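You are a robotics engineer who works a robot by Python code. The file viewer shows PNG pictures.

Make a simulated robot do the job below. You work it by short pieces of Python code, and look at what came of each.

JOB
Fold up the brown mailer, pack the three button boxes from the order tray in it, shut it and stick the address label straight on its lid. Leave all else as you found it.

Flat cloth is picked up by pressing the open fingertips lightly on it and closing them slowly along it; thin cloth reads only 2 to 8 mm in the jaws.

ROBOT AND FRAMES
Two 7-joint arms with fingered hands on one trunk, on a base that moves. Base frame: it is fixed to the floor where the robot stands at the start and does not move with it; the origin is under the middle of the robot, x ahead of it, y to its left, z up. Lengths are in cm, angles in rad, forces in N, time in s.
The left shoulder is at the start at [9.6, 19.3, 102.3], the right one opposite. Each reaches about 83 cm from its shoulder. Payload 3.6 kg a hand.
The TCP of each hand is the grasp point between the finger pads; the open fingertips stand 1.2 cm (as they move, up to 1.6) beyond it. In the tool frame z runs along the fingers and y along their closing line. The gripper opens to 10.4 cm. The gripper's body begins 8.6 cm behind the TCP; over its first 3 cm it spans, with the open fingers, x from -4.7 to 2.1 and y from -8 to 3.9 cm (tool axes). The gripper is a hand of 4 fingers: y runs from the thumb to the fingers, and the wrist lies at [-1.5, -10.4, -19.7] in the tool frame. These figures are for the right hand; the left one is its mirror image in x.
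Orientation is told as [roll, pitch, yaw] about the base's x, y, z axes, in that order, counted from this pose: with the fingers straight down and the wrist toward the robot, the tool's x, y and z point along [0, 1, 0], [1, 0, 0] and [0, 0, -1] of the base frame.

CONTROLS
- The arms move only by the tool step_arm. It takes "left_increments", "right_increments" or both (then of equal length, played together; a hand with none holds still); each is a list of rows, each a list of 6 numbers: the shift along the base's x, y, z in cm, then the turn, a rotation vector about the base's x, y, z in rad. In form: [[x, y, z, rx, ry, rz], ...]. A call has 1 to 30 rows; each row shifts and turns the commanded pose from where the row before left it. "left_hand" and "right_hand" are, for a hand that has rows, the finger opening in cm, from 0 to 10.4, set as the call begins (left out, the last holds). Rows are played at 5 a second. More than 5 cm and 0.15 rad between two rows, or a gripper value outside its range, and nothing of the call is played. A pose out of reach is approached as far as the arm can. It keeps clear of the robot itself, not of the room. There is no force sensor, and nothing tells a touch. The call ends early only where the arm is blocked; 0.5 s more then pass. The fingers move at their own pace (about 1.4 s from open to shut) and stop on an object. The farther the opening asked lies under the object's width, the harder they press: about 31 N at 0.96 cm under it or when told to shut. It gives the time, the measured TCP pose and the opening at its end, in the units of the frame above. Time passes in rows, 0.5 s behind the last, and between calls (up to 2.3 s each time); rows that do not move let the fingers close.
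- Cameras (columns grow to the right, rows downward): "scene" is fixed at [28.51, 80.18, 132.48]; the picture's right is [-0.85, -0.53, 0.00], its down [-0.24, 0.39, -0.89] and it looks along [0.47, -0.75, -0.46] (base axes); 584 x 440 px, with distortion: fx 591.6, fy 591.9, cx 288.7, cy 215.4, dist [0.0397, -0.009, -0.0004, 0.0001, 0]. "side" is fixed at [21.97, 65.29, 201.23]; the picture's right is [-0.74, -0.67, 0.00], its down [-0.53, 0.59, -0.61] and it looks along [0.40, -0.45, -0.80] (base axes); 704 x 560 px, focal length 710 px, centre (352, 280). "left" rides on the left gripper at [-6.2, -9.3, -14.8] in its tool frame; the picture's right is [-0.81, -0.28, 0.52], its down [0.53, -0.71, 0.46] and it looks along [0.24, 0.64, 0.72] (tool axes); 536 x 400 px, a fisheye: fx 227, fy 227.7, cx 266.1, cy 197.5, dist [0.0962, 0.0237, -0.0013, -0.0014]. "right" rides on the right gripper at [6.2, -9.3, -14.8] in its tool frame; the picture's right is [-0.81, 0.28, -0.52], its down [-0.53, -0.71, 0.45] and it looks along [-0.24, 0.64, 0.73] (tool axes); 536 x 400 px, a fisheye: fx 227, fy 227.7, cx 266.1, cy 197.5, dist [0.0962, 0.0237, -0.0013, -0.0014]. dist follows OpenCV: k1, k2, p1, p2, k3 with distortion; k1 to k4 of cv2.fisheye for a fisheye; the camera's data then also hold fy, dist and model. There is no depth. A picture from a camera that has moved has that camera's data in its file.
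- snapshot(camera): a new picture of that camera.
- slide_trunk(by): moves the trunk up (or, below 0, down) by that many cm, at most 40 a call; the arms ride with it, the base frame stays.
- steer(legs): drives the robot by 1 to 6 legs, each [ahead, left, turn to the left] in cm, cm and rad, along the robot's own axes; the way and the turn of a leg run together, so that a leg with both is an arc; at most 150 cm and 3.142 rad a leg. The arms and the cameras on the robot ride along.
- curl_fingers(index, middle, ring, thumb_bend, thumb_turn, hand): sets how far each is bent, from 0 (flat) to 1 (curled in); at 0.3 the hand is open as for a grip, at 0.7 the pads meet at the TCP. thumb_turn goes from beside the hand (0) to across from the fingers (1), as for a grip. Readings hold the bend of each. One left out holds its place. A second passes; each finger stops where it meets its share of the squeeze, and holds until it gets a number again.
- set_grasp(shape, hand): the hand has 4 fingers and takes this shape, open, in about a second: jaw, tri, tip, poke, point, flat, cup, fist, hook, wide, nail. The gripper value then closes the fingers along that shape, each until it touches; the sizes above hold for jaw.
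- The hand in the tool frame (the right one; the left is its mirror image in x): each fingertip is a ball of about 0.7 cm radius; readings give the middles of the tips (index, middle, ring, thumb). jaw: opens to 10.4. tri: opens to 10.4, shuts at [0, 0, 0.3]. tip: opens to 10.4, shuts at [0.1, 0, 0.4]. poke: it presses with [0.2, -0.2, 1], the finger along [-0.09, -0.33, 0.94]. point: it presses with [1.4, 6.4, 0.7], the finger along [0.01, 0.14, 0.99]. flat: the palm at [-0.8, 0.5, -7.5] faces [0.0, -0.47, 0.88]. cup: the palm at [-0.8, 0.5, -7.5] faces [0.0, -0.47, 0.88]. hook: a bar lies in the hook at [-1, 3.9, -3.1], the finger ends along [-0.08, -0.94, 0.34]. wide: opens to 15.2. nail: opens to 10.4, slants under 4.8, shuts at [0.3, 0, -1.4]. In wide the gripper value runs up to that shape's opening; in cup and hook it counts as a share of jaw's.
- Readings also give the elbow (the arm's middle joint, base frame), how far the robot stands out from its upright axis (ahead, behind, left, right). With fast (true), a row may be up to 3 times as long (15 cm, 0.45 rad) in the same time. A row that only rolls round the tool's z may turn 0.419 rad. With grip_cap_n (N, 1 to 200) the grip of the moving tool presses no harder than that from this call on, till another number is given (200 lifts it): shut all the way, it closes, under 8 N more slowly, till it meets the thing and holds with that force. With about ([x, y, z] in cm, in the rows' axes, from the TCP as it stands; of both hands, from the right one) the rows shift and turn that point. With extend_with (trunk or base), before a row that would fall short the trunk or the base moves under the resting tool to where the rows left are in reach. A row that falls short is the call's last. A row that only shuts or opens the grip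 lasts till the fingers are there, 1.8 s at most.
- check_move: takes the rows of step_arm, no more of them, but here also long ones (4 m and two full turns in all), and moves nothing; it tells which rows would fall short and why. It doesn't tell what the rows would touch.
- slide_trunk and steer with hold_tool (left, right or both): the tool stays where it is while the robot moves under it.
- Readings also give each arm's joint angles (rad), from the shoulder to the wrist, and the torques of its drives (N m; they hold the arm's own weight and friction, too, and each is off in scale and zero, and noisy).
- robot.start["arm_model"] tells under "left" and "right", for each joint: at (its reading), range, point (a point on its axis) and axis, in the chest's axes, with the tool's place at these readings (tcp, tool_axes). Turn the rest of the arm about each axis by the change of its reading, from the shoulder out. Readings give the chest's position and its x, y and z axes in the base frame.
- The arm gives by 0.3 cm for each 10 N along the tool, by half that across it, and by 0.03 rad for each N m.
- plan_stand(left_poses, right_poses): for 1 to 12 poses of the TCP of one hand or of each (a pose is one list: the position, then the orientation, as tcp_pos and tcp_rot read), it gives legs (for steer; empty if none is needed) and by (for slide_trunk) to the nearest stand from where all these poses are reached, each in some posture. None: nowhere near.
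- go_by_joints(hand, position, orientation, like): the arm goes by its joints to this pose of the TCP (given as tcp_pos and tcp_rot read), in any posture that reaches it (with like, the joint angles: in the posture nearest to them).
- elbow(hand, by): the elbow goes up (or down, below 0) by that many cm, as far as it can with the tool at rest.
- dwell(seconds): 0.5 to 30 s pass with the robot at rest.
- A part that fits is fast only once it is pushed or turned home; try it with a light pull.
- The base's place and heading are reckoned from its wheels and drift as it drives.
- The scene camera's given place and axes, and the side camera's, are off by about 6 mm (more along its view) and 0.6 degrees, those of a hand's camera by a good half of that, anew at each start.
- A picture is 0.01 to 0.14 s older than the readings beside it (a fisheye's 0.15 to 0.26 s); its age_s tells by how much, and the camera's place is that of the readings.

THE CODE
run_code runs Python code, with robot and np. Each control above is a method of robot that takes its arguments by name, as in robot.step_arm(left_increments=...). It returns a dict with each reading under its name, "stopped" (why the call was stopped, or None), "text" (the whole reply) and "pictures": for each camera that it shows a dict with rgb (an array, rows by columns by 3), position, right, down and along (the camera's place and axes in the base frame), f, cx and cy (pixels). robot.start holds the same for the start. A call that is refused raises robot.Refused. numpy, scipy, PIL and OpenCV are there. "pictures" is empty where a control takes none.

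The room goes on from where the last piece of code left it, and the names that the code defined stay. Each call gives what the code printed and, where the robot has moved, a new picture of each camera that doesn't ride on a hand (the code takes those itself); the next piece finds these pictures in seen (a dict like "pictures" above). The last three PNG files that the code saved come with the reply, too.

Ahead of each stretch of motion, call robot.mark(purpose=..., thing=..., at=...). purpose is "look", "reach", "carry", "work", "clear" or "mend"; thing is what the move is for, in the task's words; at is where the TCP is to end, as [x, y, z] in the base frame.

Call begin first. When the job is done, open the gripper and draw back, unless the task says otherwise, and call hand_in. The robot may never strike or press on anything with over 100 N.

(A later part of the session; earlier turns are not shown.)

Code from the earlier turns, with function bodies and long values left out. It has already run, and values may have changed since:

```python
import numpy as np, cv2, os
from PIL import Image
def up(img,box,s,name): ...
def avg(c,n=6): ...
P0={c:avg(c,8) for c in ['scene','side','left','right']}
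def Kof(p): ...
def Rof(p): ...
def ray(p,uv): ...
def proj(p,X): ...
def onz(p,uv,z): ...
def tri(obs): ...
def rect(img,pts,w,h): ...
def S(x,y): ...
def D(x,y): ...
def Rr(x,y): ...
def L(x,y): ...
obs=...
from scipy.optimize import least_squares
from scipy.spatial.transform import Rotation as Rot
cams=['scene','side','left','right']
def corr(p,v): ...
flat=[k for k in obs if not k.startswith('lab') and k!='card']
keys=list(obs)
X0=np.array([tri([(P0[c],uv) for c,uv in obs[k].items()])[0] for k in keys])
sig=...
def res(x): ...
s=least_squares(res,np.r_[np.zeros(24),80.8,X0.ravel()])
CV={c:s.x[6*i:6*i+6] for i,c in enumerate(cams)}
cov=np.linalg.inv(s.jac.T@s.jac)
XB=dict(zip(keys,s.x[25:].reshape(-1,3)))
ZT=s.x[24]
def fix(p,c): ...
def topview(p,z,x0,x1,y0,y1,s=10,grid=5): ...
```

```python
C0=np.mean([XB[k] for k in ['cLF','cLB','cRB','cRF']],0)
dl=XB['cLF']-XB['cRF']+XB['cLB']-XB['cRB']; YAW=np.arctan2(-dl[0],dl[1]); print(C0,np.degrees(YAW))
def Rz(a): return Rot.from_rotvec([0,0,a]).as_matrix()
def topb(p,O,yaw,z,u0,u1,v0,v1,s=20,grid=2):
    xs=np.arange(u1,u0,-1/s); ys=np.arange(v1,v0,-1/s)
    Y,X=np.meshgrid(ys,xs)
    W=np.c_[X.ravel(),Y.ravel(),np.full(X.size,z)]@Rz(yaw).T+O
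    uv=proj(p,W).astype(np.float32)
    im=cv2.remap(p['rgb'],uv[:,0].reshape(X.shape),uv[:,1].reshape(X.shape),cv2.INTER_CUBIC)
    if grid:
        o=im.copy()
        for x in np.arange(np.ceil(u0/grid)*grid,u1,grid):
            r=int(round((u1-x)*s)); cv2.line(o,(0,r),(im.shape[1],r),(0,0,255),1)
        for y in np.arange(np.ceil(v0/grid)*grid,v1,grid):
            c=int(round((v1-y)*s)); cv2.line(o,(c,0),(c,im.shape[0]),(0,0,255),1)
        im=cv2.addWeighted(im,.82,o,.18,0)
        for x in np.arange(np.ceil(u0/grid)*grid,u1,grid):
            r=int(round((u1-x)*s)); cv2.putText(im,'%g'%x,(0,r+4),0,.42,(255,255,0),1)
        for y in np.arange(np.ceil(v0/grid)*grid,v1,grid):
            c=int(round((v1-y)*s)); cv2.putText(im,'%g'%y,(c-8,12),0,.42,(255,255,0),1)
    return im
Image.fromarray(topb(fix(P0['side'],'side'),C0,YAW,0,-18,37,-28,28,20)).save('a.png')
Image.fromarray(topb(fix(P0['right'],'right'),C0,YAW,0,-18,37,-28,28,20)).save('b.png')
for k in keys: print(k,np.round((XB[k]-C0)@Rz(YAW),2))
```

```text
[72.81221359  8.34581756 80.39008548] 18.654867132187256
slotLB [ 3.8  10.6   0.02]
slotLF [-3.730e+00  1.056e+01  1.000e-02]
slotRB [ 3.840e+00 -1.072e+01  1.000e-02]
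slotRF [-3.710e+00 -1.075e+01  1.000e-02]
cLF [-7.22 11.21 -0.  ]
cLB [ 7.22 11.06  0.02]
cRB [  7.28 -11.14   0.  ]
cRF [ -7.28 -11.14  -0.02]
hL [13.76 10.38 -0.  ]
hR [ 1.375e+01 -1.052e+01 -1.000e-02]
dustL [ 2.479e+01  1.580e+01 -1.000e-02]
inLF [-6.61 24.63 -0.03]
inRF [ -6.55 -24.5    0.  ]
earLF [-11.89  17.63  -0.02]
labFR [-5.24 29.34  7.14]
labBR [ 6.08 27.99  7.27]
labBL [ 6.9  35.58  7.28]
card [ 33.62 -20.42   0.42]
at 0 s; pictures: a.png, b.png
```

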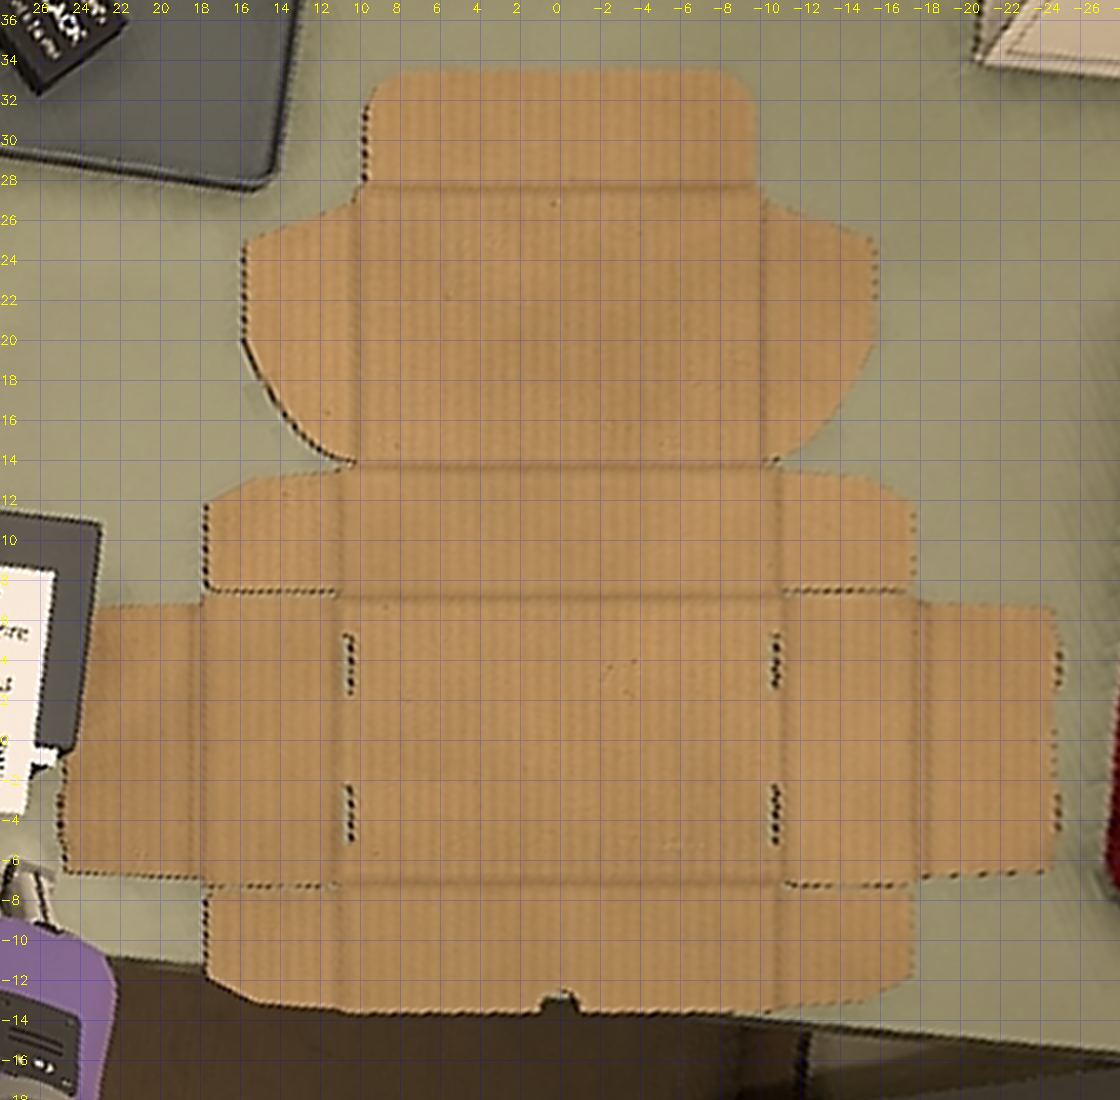

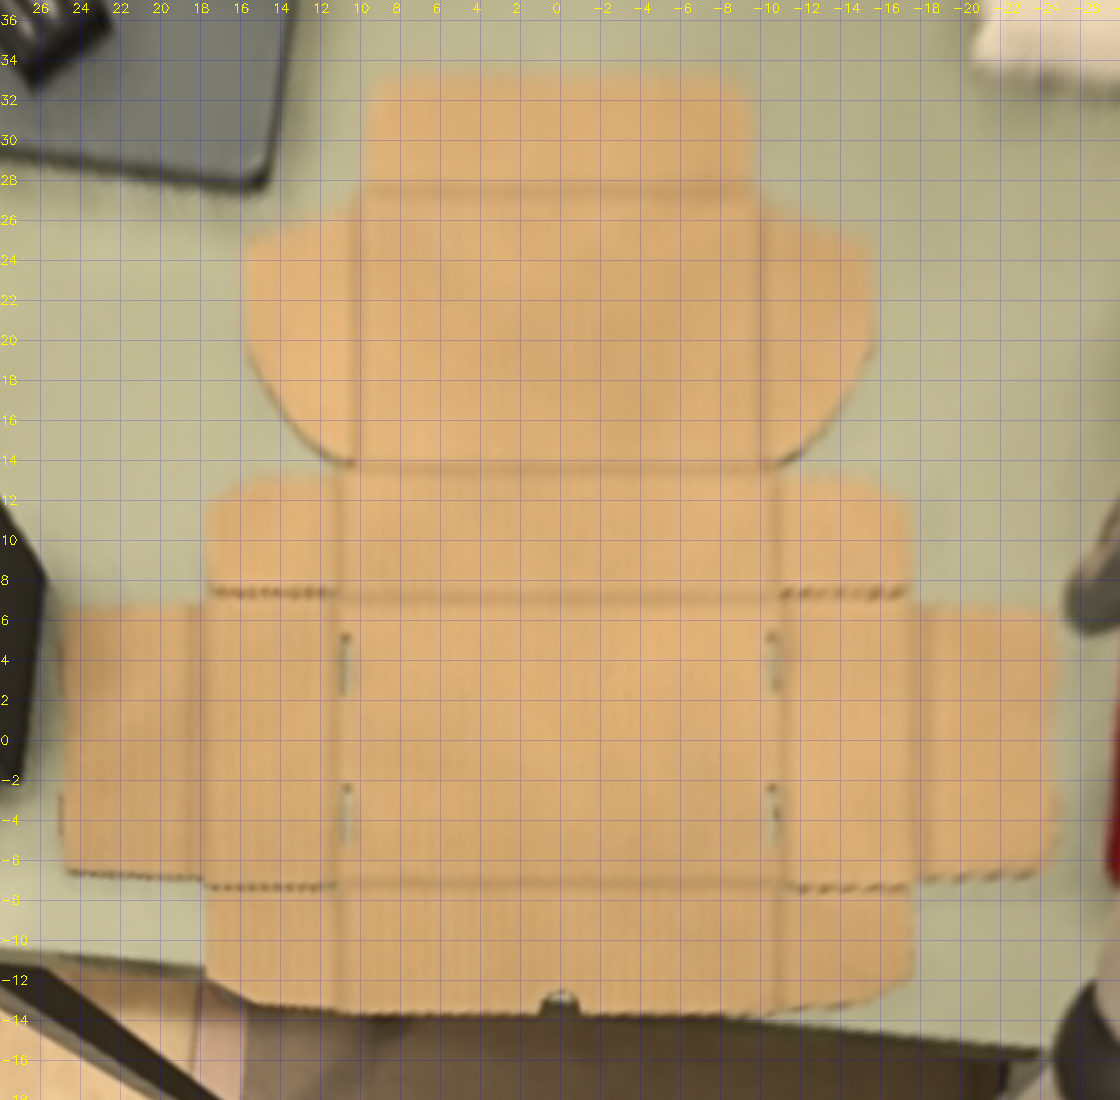

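```python
up(P0['scene']['rgb'],(300,130,500,320),6,'a.png')
up(P0['scene']['rgb'],(385,0,525,110),8,'b.png')
a=cv2.resize(P0['right']['rgb'][120:340,210:370],None,fx=4,fy=4,interpolation=cv2.INTER_CUBIC)
b=cv2.resize(P0['left']['rgb'][120:340,170:330],None,fx=4,fy=4,interpolation=cv2.INTER_CUBIC)
Image.fromarray(np.hstack([b,a])).save('c.png')
print(robot.start['text'])
```

```text
time_s: 0.0
left_tcp_pos: [43.16, 37.92, 103.34]
left_tcp_rot: [-0.001, 0.001, 0.0]
left_opening: 10.37
left_shape: jaw
left_bend: [0.3, 0.3, 0.3, 0.3, 0.97]
left_fingertips: [[-0.63, 5.8, 0.31], [1.08, 5.88, 0.46], [2.79, 6.02, 0.01], [0.07, -5.89, 0.25]]
left_joint angles: [0.976, 1.691, 0.319, 2.019, 1.677, -1.527, 0.483]
left_joint torques: [5.72, 8.53, 5.93, -1.02, -0.27, 0.75, 0.04]
left_elbow: [10.72, 49.98, 107.34]
right_tcp_pos: [53.7, -5.3, 109.71]
right_tcp_rot: [-0.001, -0.001, -0.001]
right_opening: 10.34
right_shape: jaw
right_bend: [0.3, 0.3, 0.3, 0.3, 0.97]
right_fingertips: [[0.57, 5.82, 0.33], [-1.18, 5.92, 0.38], [-2.89, 5.86, 0.0], [-0.03, -5.82, 0.18]]
right_joint angles: [2.506, 0.41, -1.038, 1.653, -1.887, 1.963, -2.051]
right_joint torques: [13.74, -1.41, 3.92, -0.57, -0.64, -0.23, 0.06]
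right_elbow: [37.48, -29.61, 112.09]
trunk travel left (down, up): [-25.0, 28.6]
robot x, y, heading: [-0.29, -0.22, 0.002]
stands out: [61.3, 29.2, 56.9, 36.8]
chest position: [8.11, 0.05, 103.5]
chest axes: [[0.8012, 0.0, -0.5984], [0.0, 1.0, 0.0], [0.5984, 0.0, 0.8012]]
at 0 s; pictures: a.png, b.png, c.png
```

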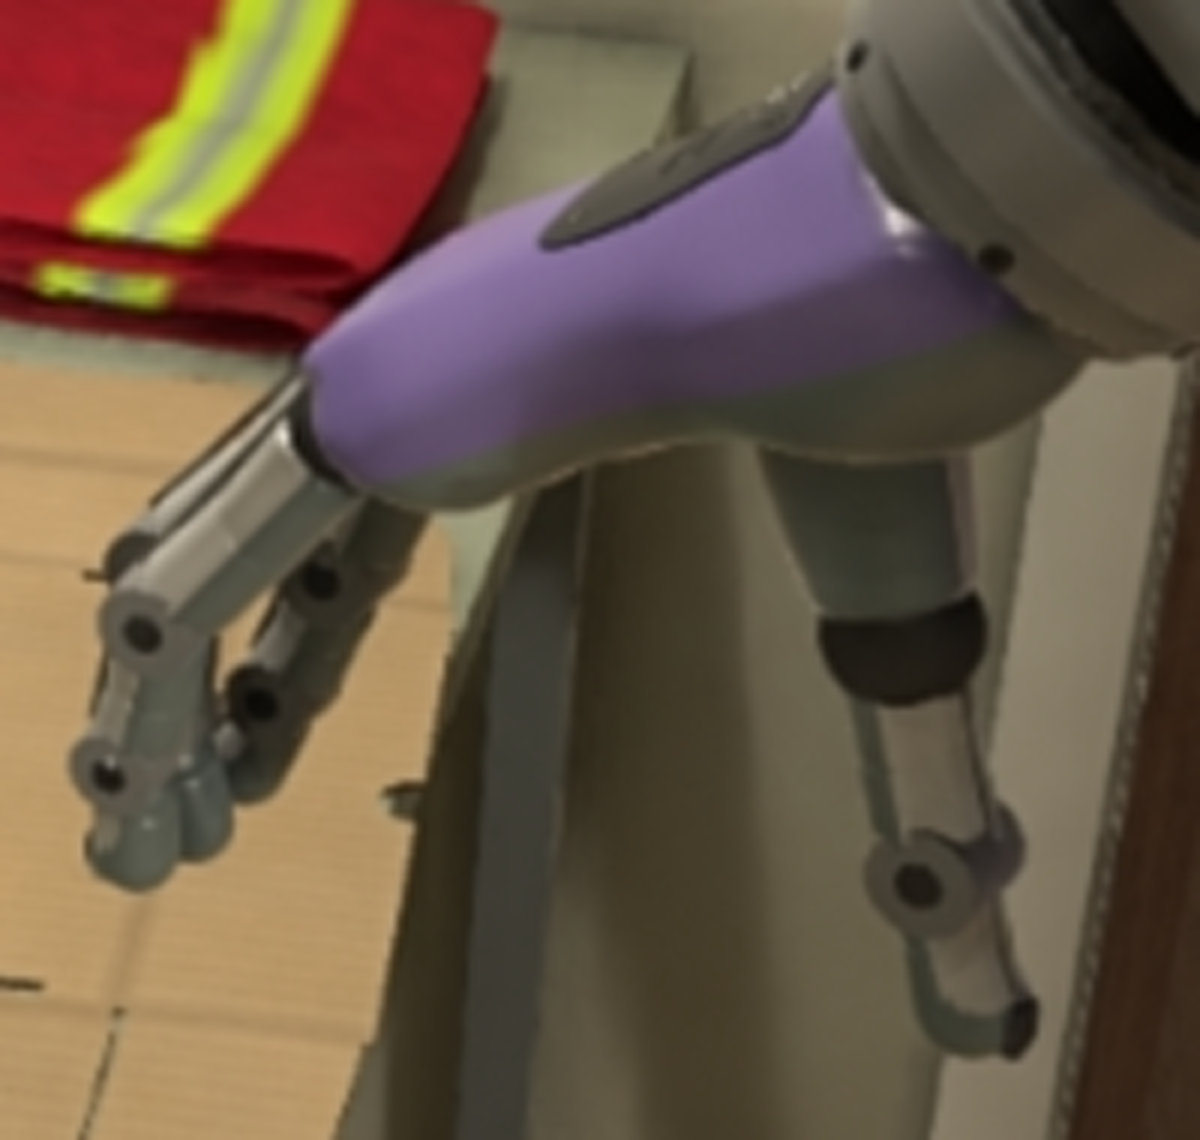

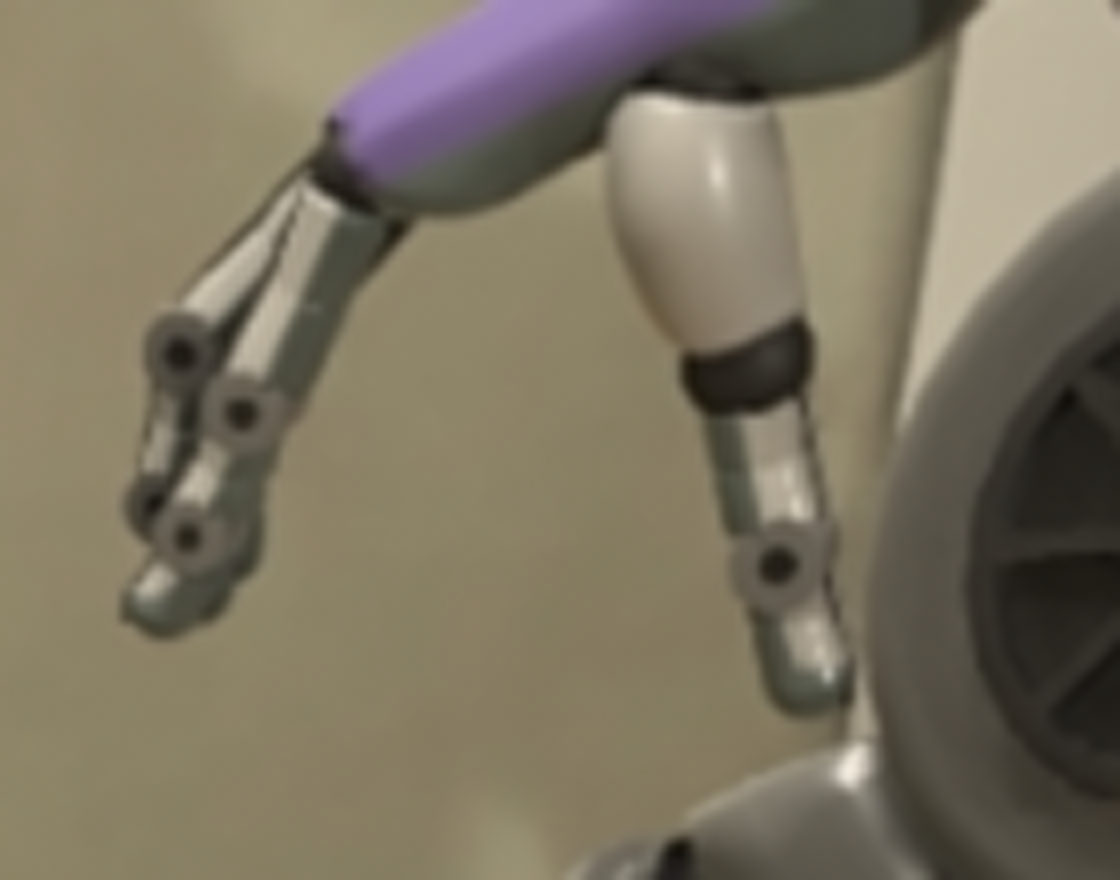

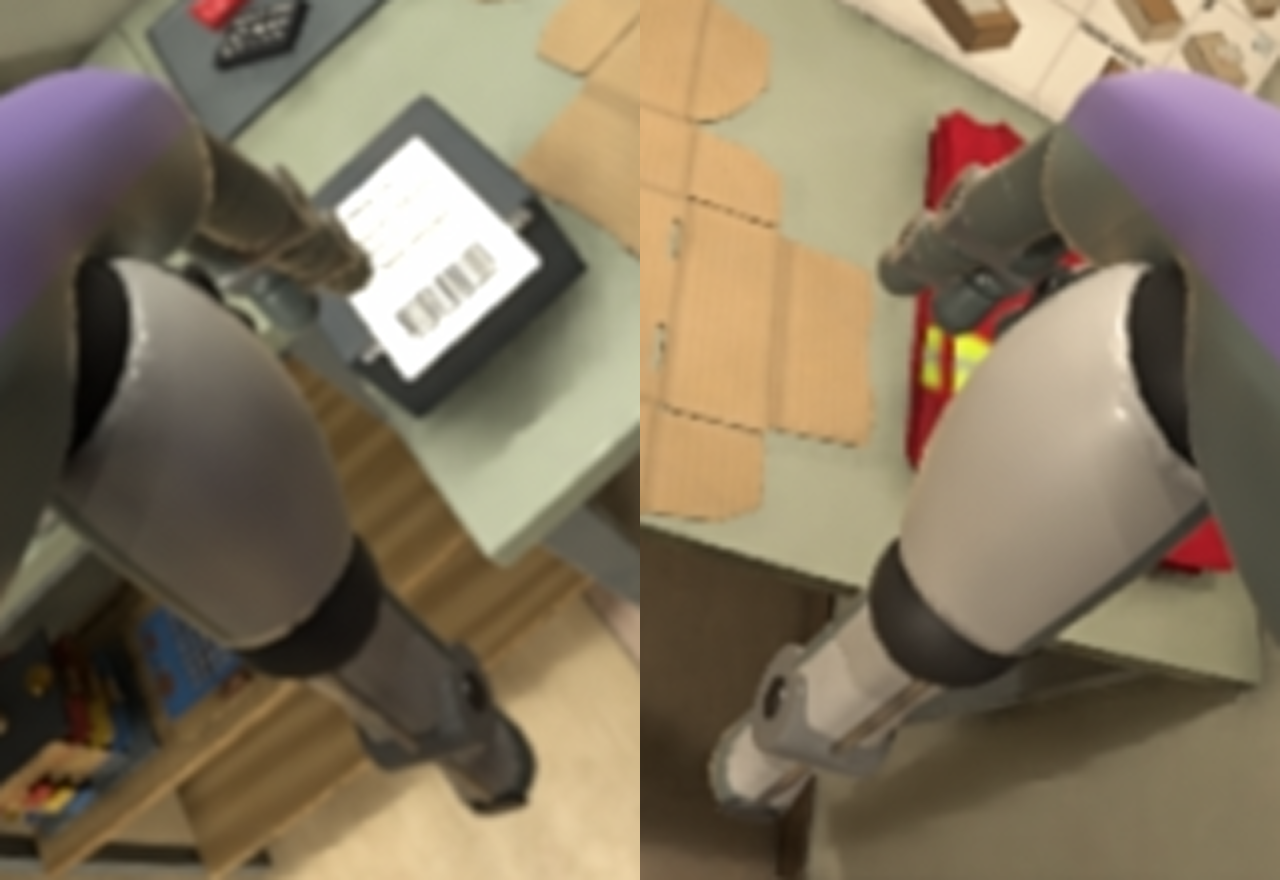

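```python
R_0=np.array([[0,1,0],[1,0,0],[0,0,-1.]]).T
def rpy2R(r): return Rot.from_euler('xyz',r).as_matrix()@R_0
def R2rpy(R): return Rot.from_matrix(R@R_0.T).as_euler('xyz')
st=robot.start
def tool(h,s=None):
    s=s or st
    return np.array(s[h+'_tcp_pos'],float),rpy2R(s[h+'_tcp_rot'])
sc=fix(P0['scene'],'scene'); sd=fix(P0['side'],'side')
def on_tool_x(p,uv,h,x):
    T,R=tool(h); o=(p['position']-T)@R; d=ray(p,uv)[0]@R
    return o+d*(x-o[0])/d[0]
A=lambda x,y:(300+(x+.5)/6-.5,130+(y+.5)/6-.5)
B=lambda x,y:(385+(x+.5)/8-.5,(y+.5)/8-.5)
for n,uv,x in [('ring tip',(135,842),2.79),('ring DIP',(107,775),3.5),('ring PIP',(142,632),3.5),('ring MCP',(325,440),2.8),('idx tip',(255,765),-.63),('idx DIP',(257,705),0.1),('idx PIP',(318,578),0.1),('th tip',(968,1005),0.07),('th nail',(1015,1055),0.07),('th IP',(918,884),.9),('th MCP',(900,650),0),('th base',(860,450),0),('back1',(450,225),2),('back2',(820,95),2),('palm1',(450,510),3),('palm2',(720,440),3),('palm3',(900,460),3),('palm4',(1070,370),3)]:
    print('L',n,np.round(on_tool_x(sc,A(*uv),'left',x),2))
for n,uv,x in [('idx tip',(165,598),.57),('idx DIP',(188,538),1.3),('idx PIP',(240,412),1.3),('idx MCP',(350,175),.57),('mid PIP',(178,354),-.45),('mid DIP',(152,500),-.45),('th tip',(805,678),0),('th IP',(778,565),.9),('th MCP',(750,370),0),('th base',(690,95),0),('nail',(125,620),.57)]:
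    print('R',n,np.round(on_tool_x(sc,B(*uv),'right',x),2))
im=cv2.resize(sc['rgb'],None,fx=3,fy=3,interpolation=cv2.INTER_CUBIC)
im2=cv2.resize(sd['rgb'],None,fx=3,fy=3,interpolation=cv2.INTER_CUBIC)
for h in ['left','right']:
    T,R=tool(h)
    for t in st[h+'_fingertips']+[[1.5 if h=='left' else -1.5,-10.4,-19.7],[-6.2 if h=='left' else 6.2,-9.3,-14.8]]:
        for p,i in [(sc,im),(sd,im2)]:
            u=proj(p,T+R@t)[0]; cv2.circle(i,(int(u[0]*3+1),int(u[1]*3+1)),3,(255,0,0),-1)
Image.fromarray(im[:1000,800:]).save('a.png'); Image.fromarray(im2[450:,900:]).save('b.png')
```

```text
L ring tip [2.79 6.09 0.01]
L ring DIP [ 3.5   6.2  -1.52]
L ring PIP [ 3.5   5.67 -4.09]
L ring MCP [ 2.8   3.28 -7.46]
L idx tip [-0.63  5.8   0.4 ]
L idx DIP [ 0.1   5.45 -1.19]
L idx PIP [ 0.1   4.53 -3.67]
L th tip [ 0.07 -5.71  0.33]
L th nail [ 0.07 -6.45  0.91]
L th IP [ 0.9  -5.   -1.94]
L th MCP [ 0.   -4.11 -4.92]
L th base [ 0.   -3.23 -7.74]
L back1 [  2.     1.98 -10.62]
L back2 [  2.    -2.75 -13.35]
L palm1 [ 3.    1.31 -6.99]
L palm2 [ 3.   -2.28 -8.95]
L palm3 [ 3.   -4.56 -9.25]
L palm4 [  3.    -6.4  -10.92]
R idx tip [0.57 6.17 0.37]
R idx DIP [ 1.3   5.55 -0.99]
R idx PIP [ 1.3   4.78 -3.36]
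R idx MCP [ 0.57  3.43 -7.48]
R mid PIP [-0.45  6.71 -3.87]
R mid DIP [-0.45  6.98 -1.15]
R th tip [ 0.   -5.61  0.46]
R th IP [ 0.9  -5.07 -1.68]
R th MCP [ 0.   -3.88 -4.72]
R th base [ 0.   -2.21 -9.14]
R nail [0.57 6.92 0.88]
at 0 s; pictures: a.png, b.png
```

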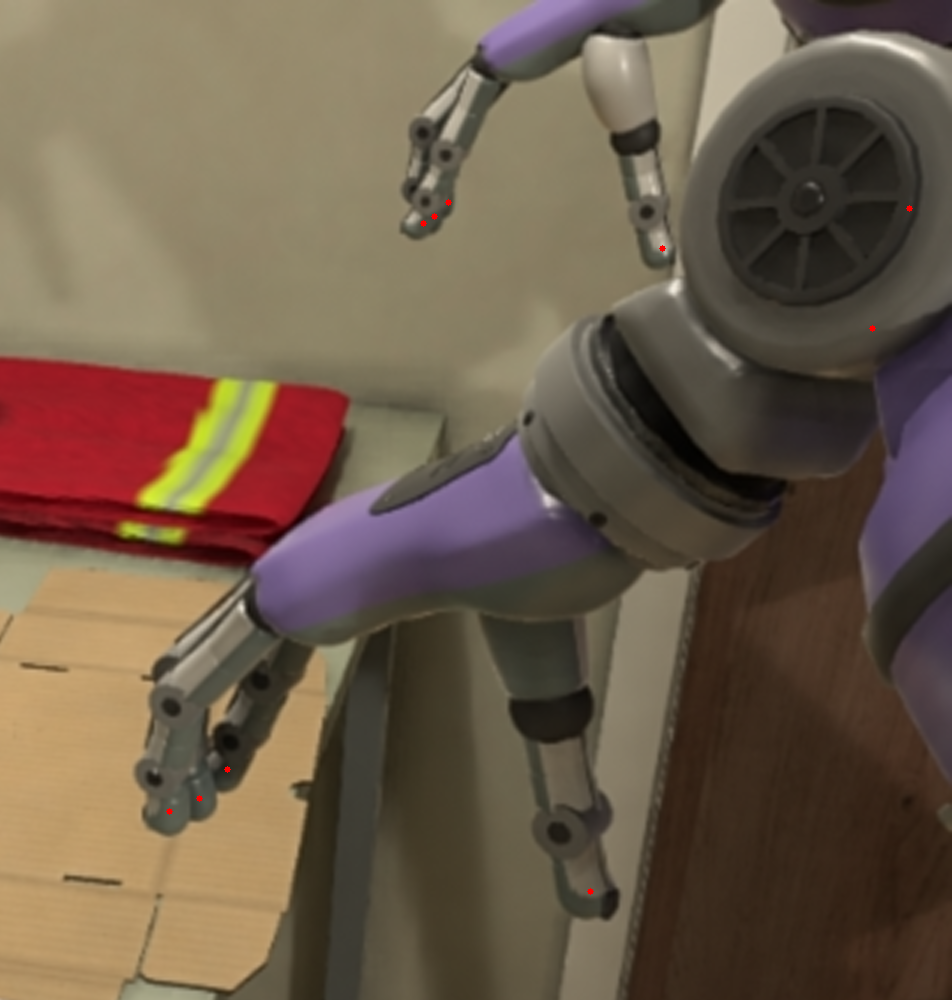

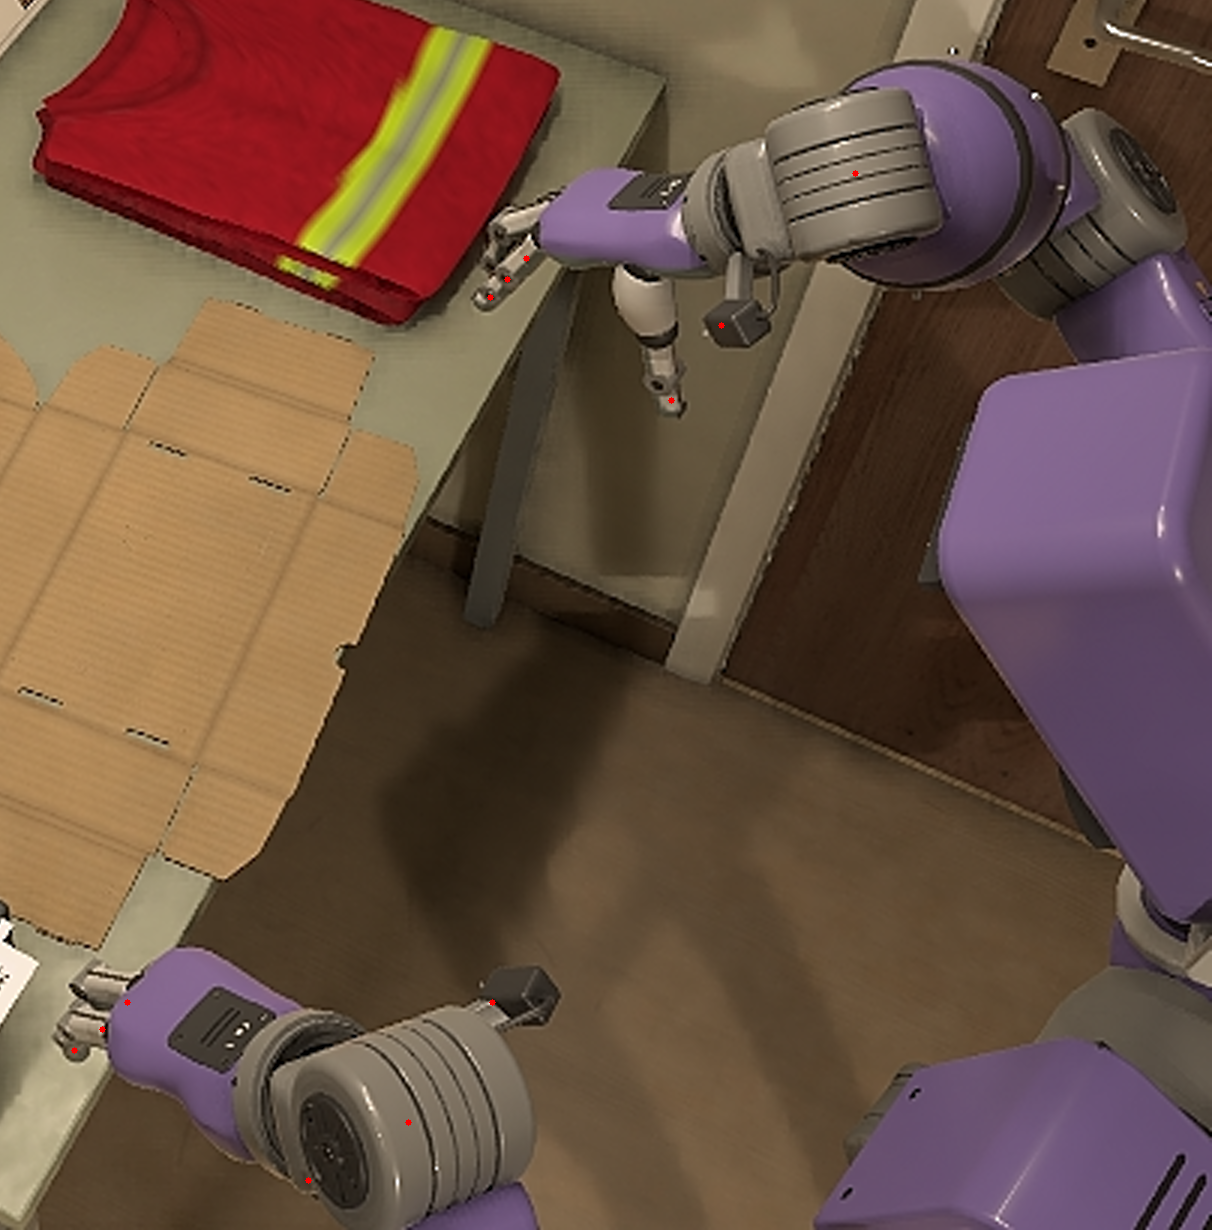

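```python
up(P0['side']['rgb'],(200,410,360,560),7,'a.png')
up(P0['side']['rgb'],(20,295,210,450),6,'b.png')
up(P0['scene']['rgb'],(100,290,340,440),5,'c.png')
rc=fix(P0['right'],'right'); lc=fix(P0['left'],'left')
print('edge',onz(sd,[(521,174),(441,320),(365,460),(330,525)],ZT-.2).round(1))
print('floor wall',onz(sd,[(440,325),(523,366),(540,377),(640,418)],0).round(1))
print('leg',onz(sd,[(461,357)],0).round(1))
print('shelf',tri([(sd,(157,50)),(lc,(108,0))]))
```

```text
edge [[ 75.  -55.4  80.2]
 [ 63.4  -8.5  80.2]
 [ 55.1  24.8  80.2]
 [ 51.9  37.6  80.2]]
floor wall [[ 89.8 -55.3   0. ]
 [ 59.8 -60.5   0. ]
 [ 53.4 -60.7   0. ]
 [ 22.3 -69.    0. ]]
leg [[ 76.9 -49.8   0. ]]
shelf (array([ 92.76413402,  33.6043787 , 137.68843743]), [array([-45.9,  98.5]), array([  5.8, -74.8])])
at 0 s; pictures: a.png, b.png, c.png
```

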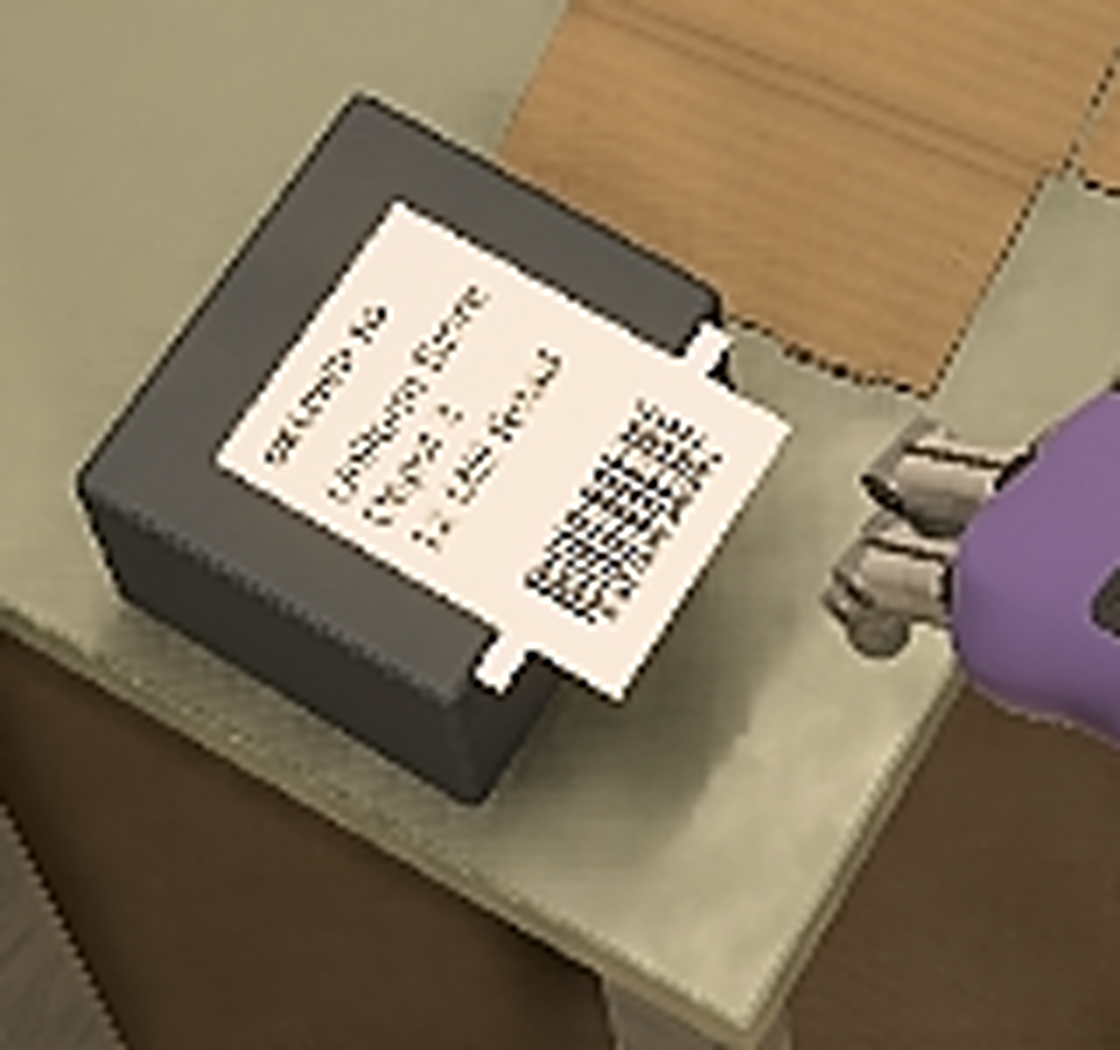

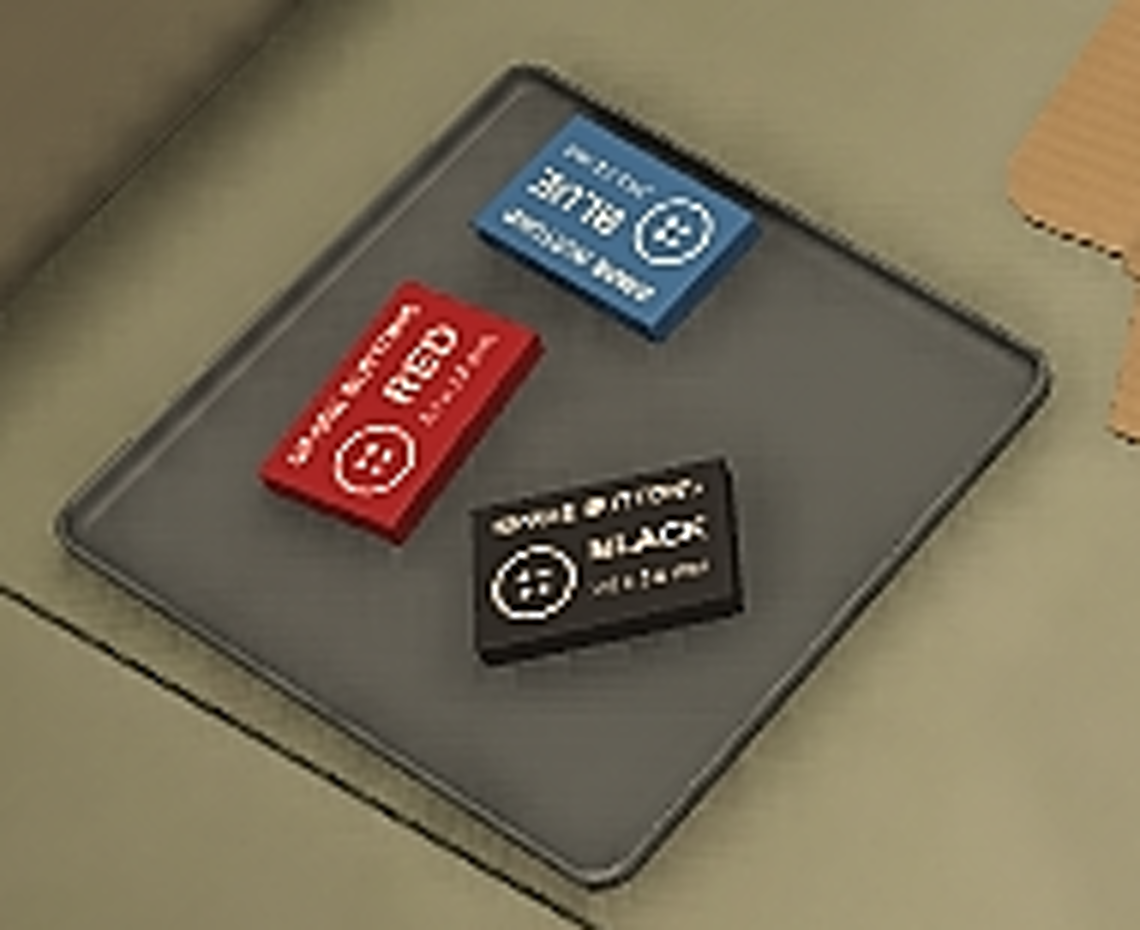

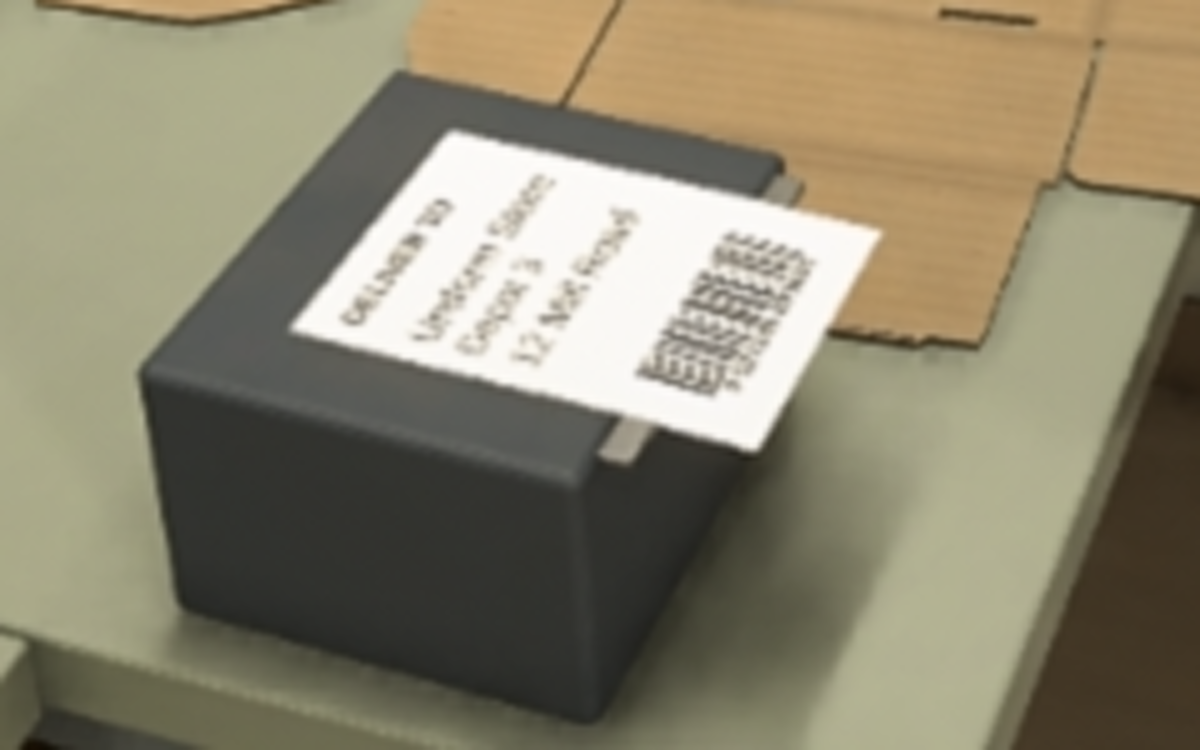

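```python
from scipy.ndimage import map_coordinates
def edge_pts(p,z,A_,B_,n=40,w=1.2,ch=None):
    g=p['rgb'].astype(float).mean(2) if ch is None else ch(p['rgb'].astype(float))
    A_=np.array(A_,float);B_=np.array(B_,float); d=(B_-A_)/np.linalg.norm(B_-A_); nn=np.array([d[1],-d[0]])
    out=[]
    for t in np.linspace(0,1,n):
        s_=np.linspace(-w,w,49); Q=A_+(B_-A_)*t+s_[:,None]*nn
        uv=proj(p,np.c_[Q,np.full(len(Q),z)]); val=map_coordinates(g,[uv[:,1],uv[:,0]],order=1)
        gr=np.abs(np.gradient(val)); gr=gr**3; out.append(A_+(B_-A_)*t+nn*(gr*s_).sum()/gr.sum())
    return np.array(out)
ZTAB=ZT-0.2
for nm,p in [('side',sd),('right',rc),('left',lc)]:
    E=np.vstack([edge_pts(p,ZTAB,(64.3,-11),(67,-22),10,0.9)])
    print(nm,E[[0,4,9]].round(2))
Image.fromarray(np.vstack([topview(p,ZTAB,48,72,-25,50,16,2) for p in (sd,sc,lc)])).save('a.png')
```

```text
side [[ 64.15 -11.04]
 [ 65.35 -15.93]
 [ 66.77 -22.06]]
right [[ 64.04 -11.06]
 [ 65.19 -15.96]
 [ 67.46 -21.89]]
left [[ 64.1  -11.05]
 [ 65.19 -15.96]
 [ 66.67 -22.08]]
at 0 s; pictures: a.png
```

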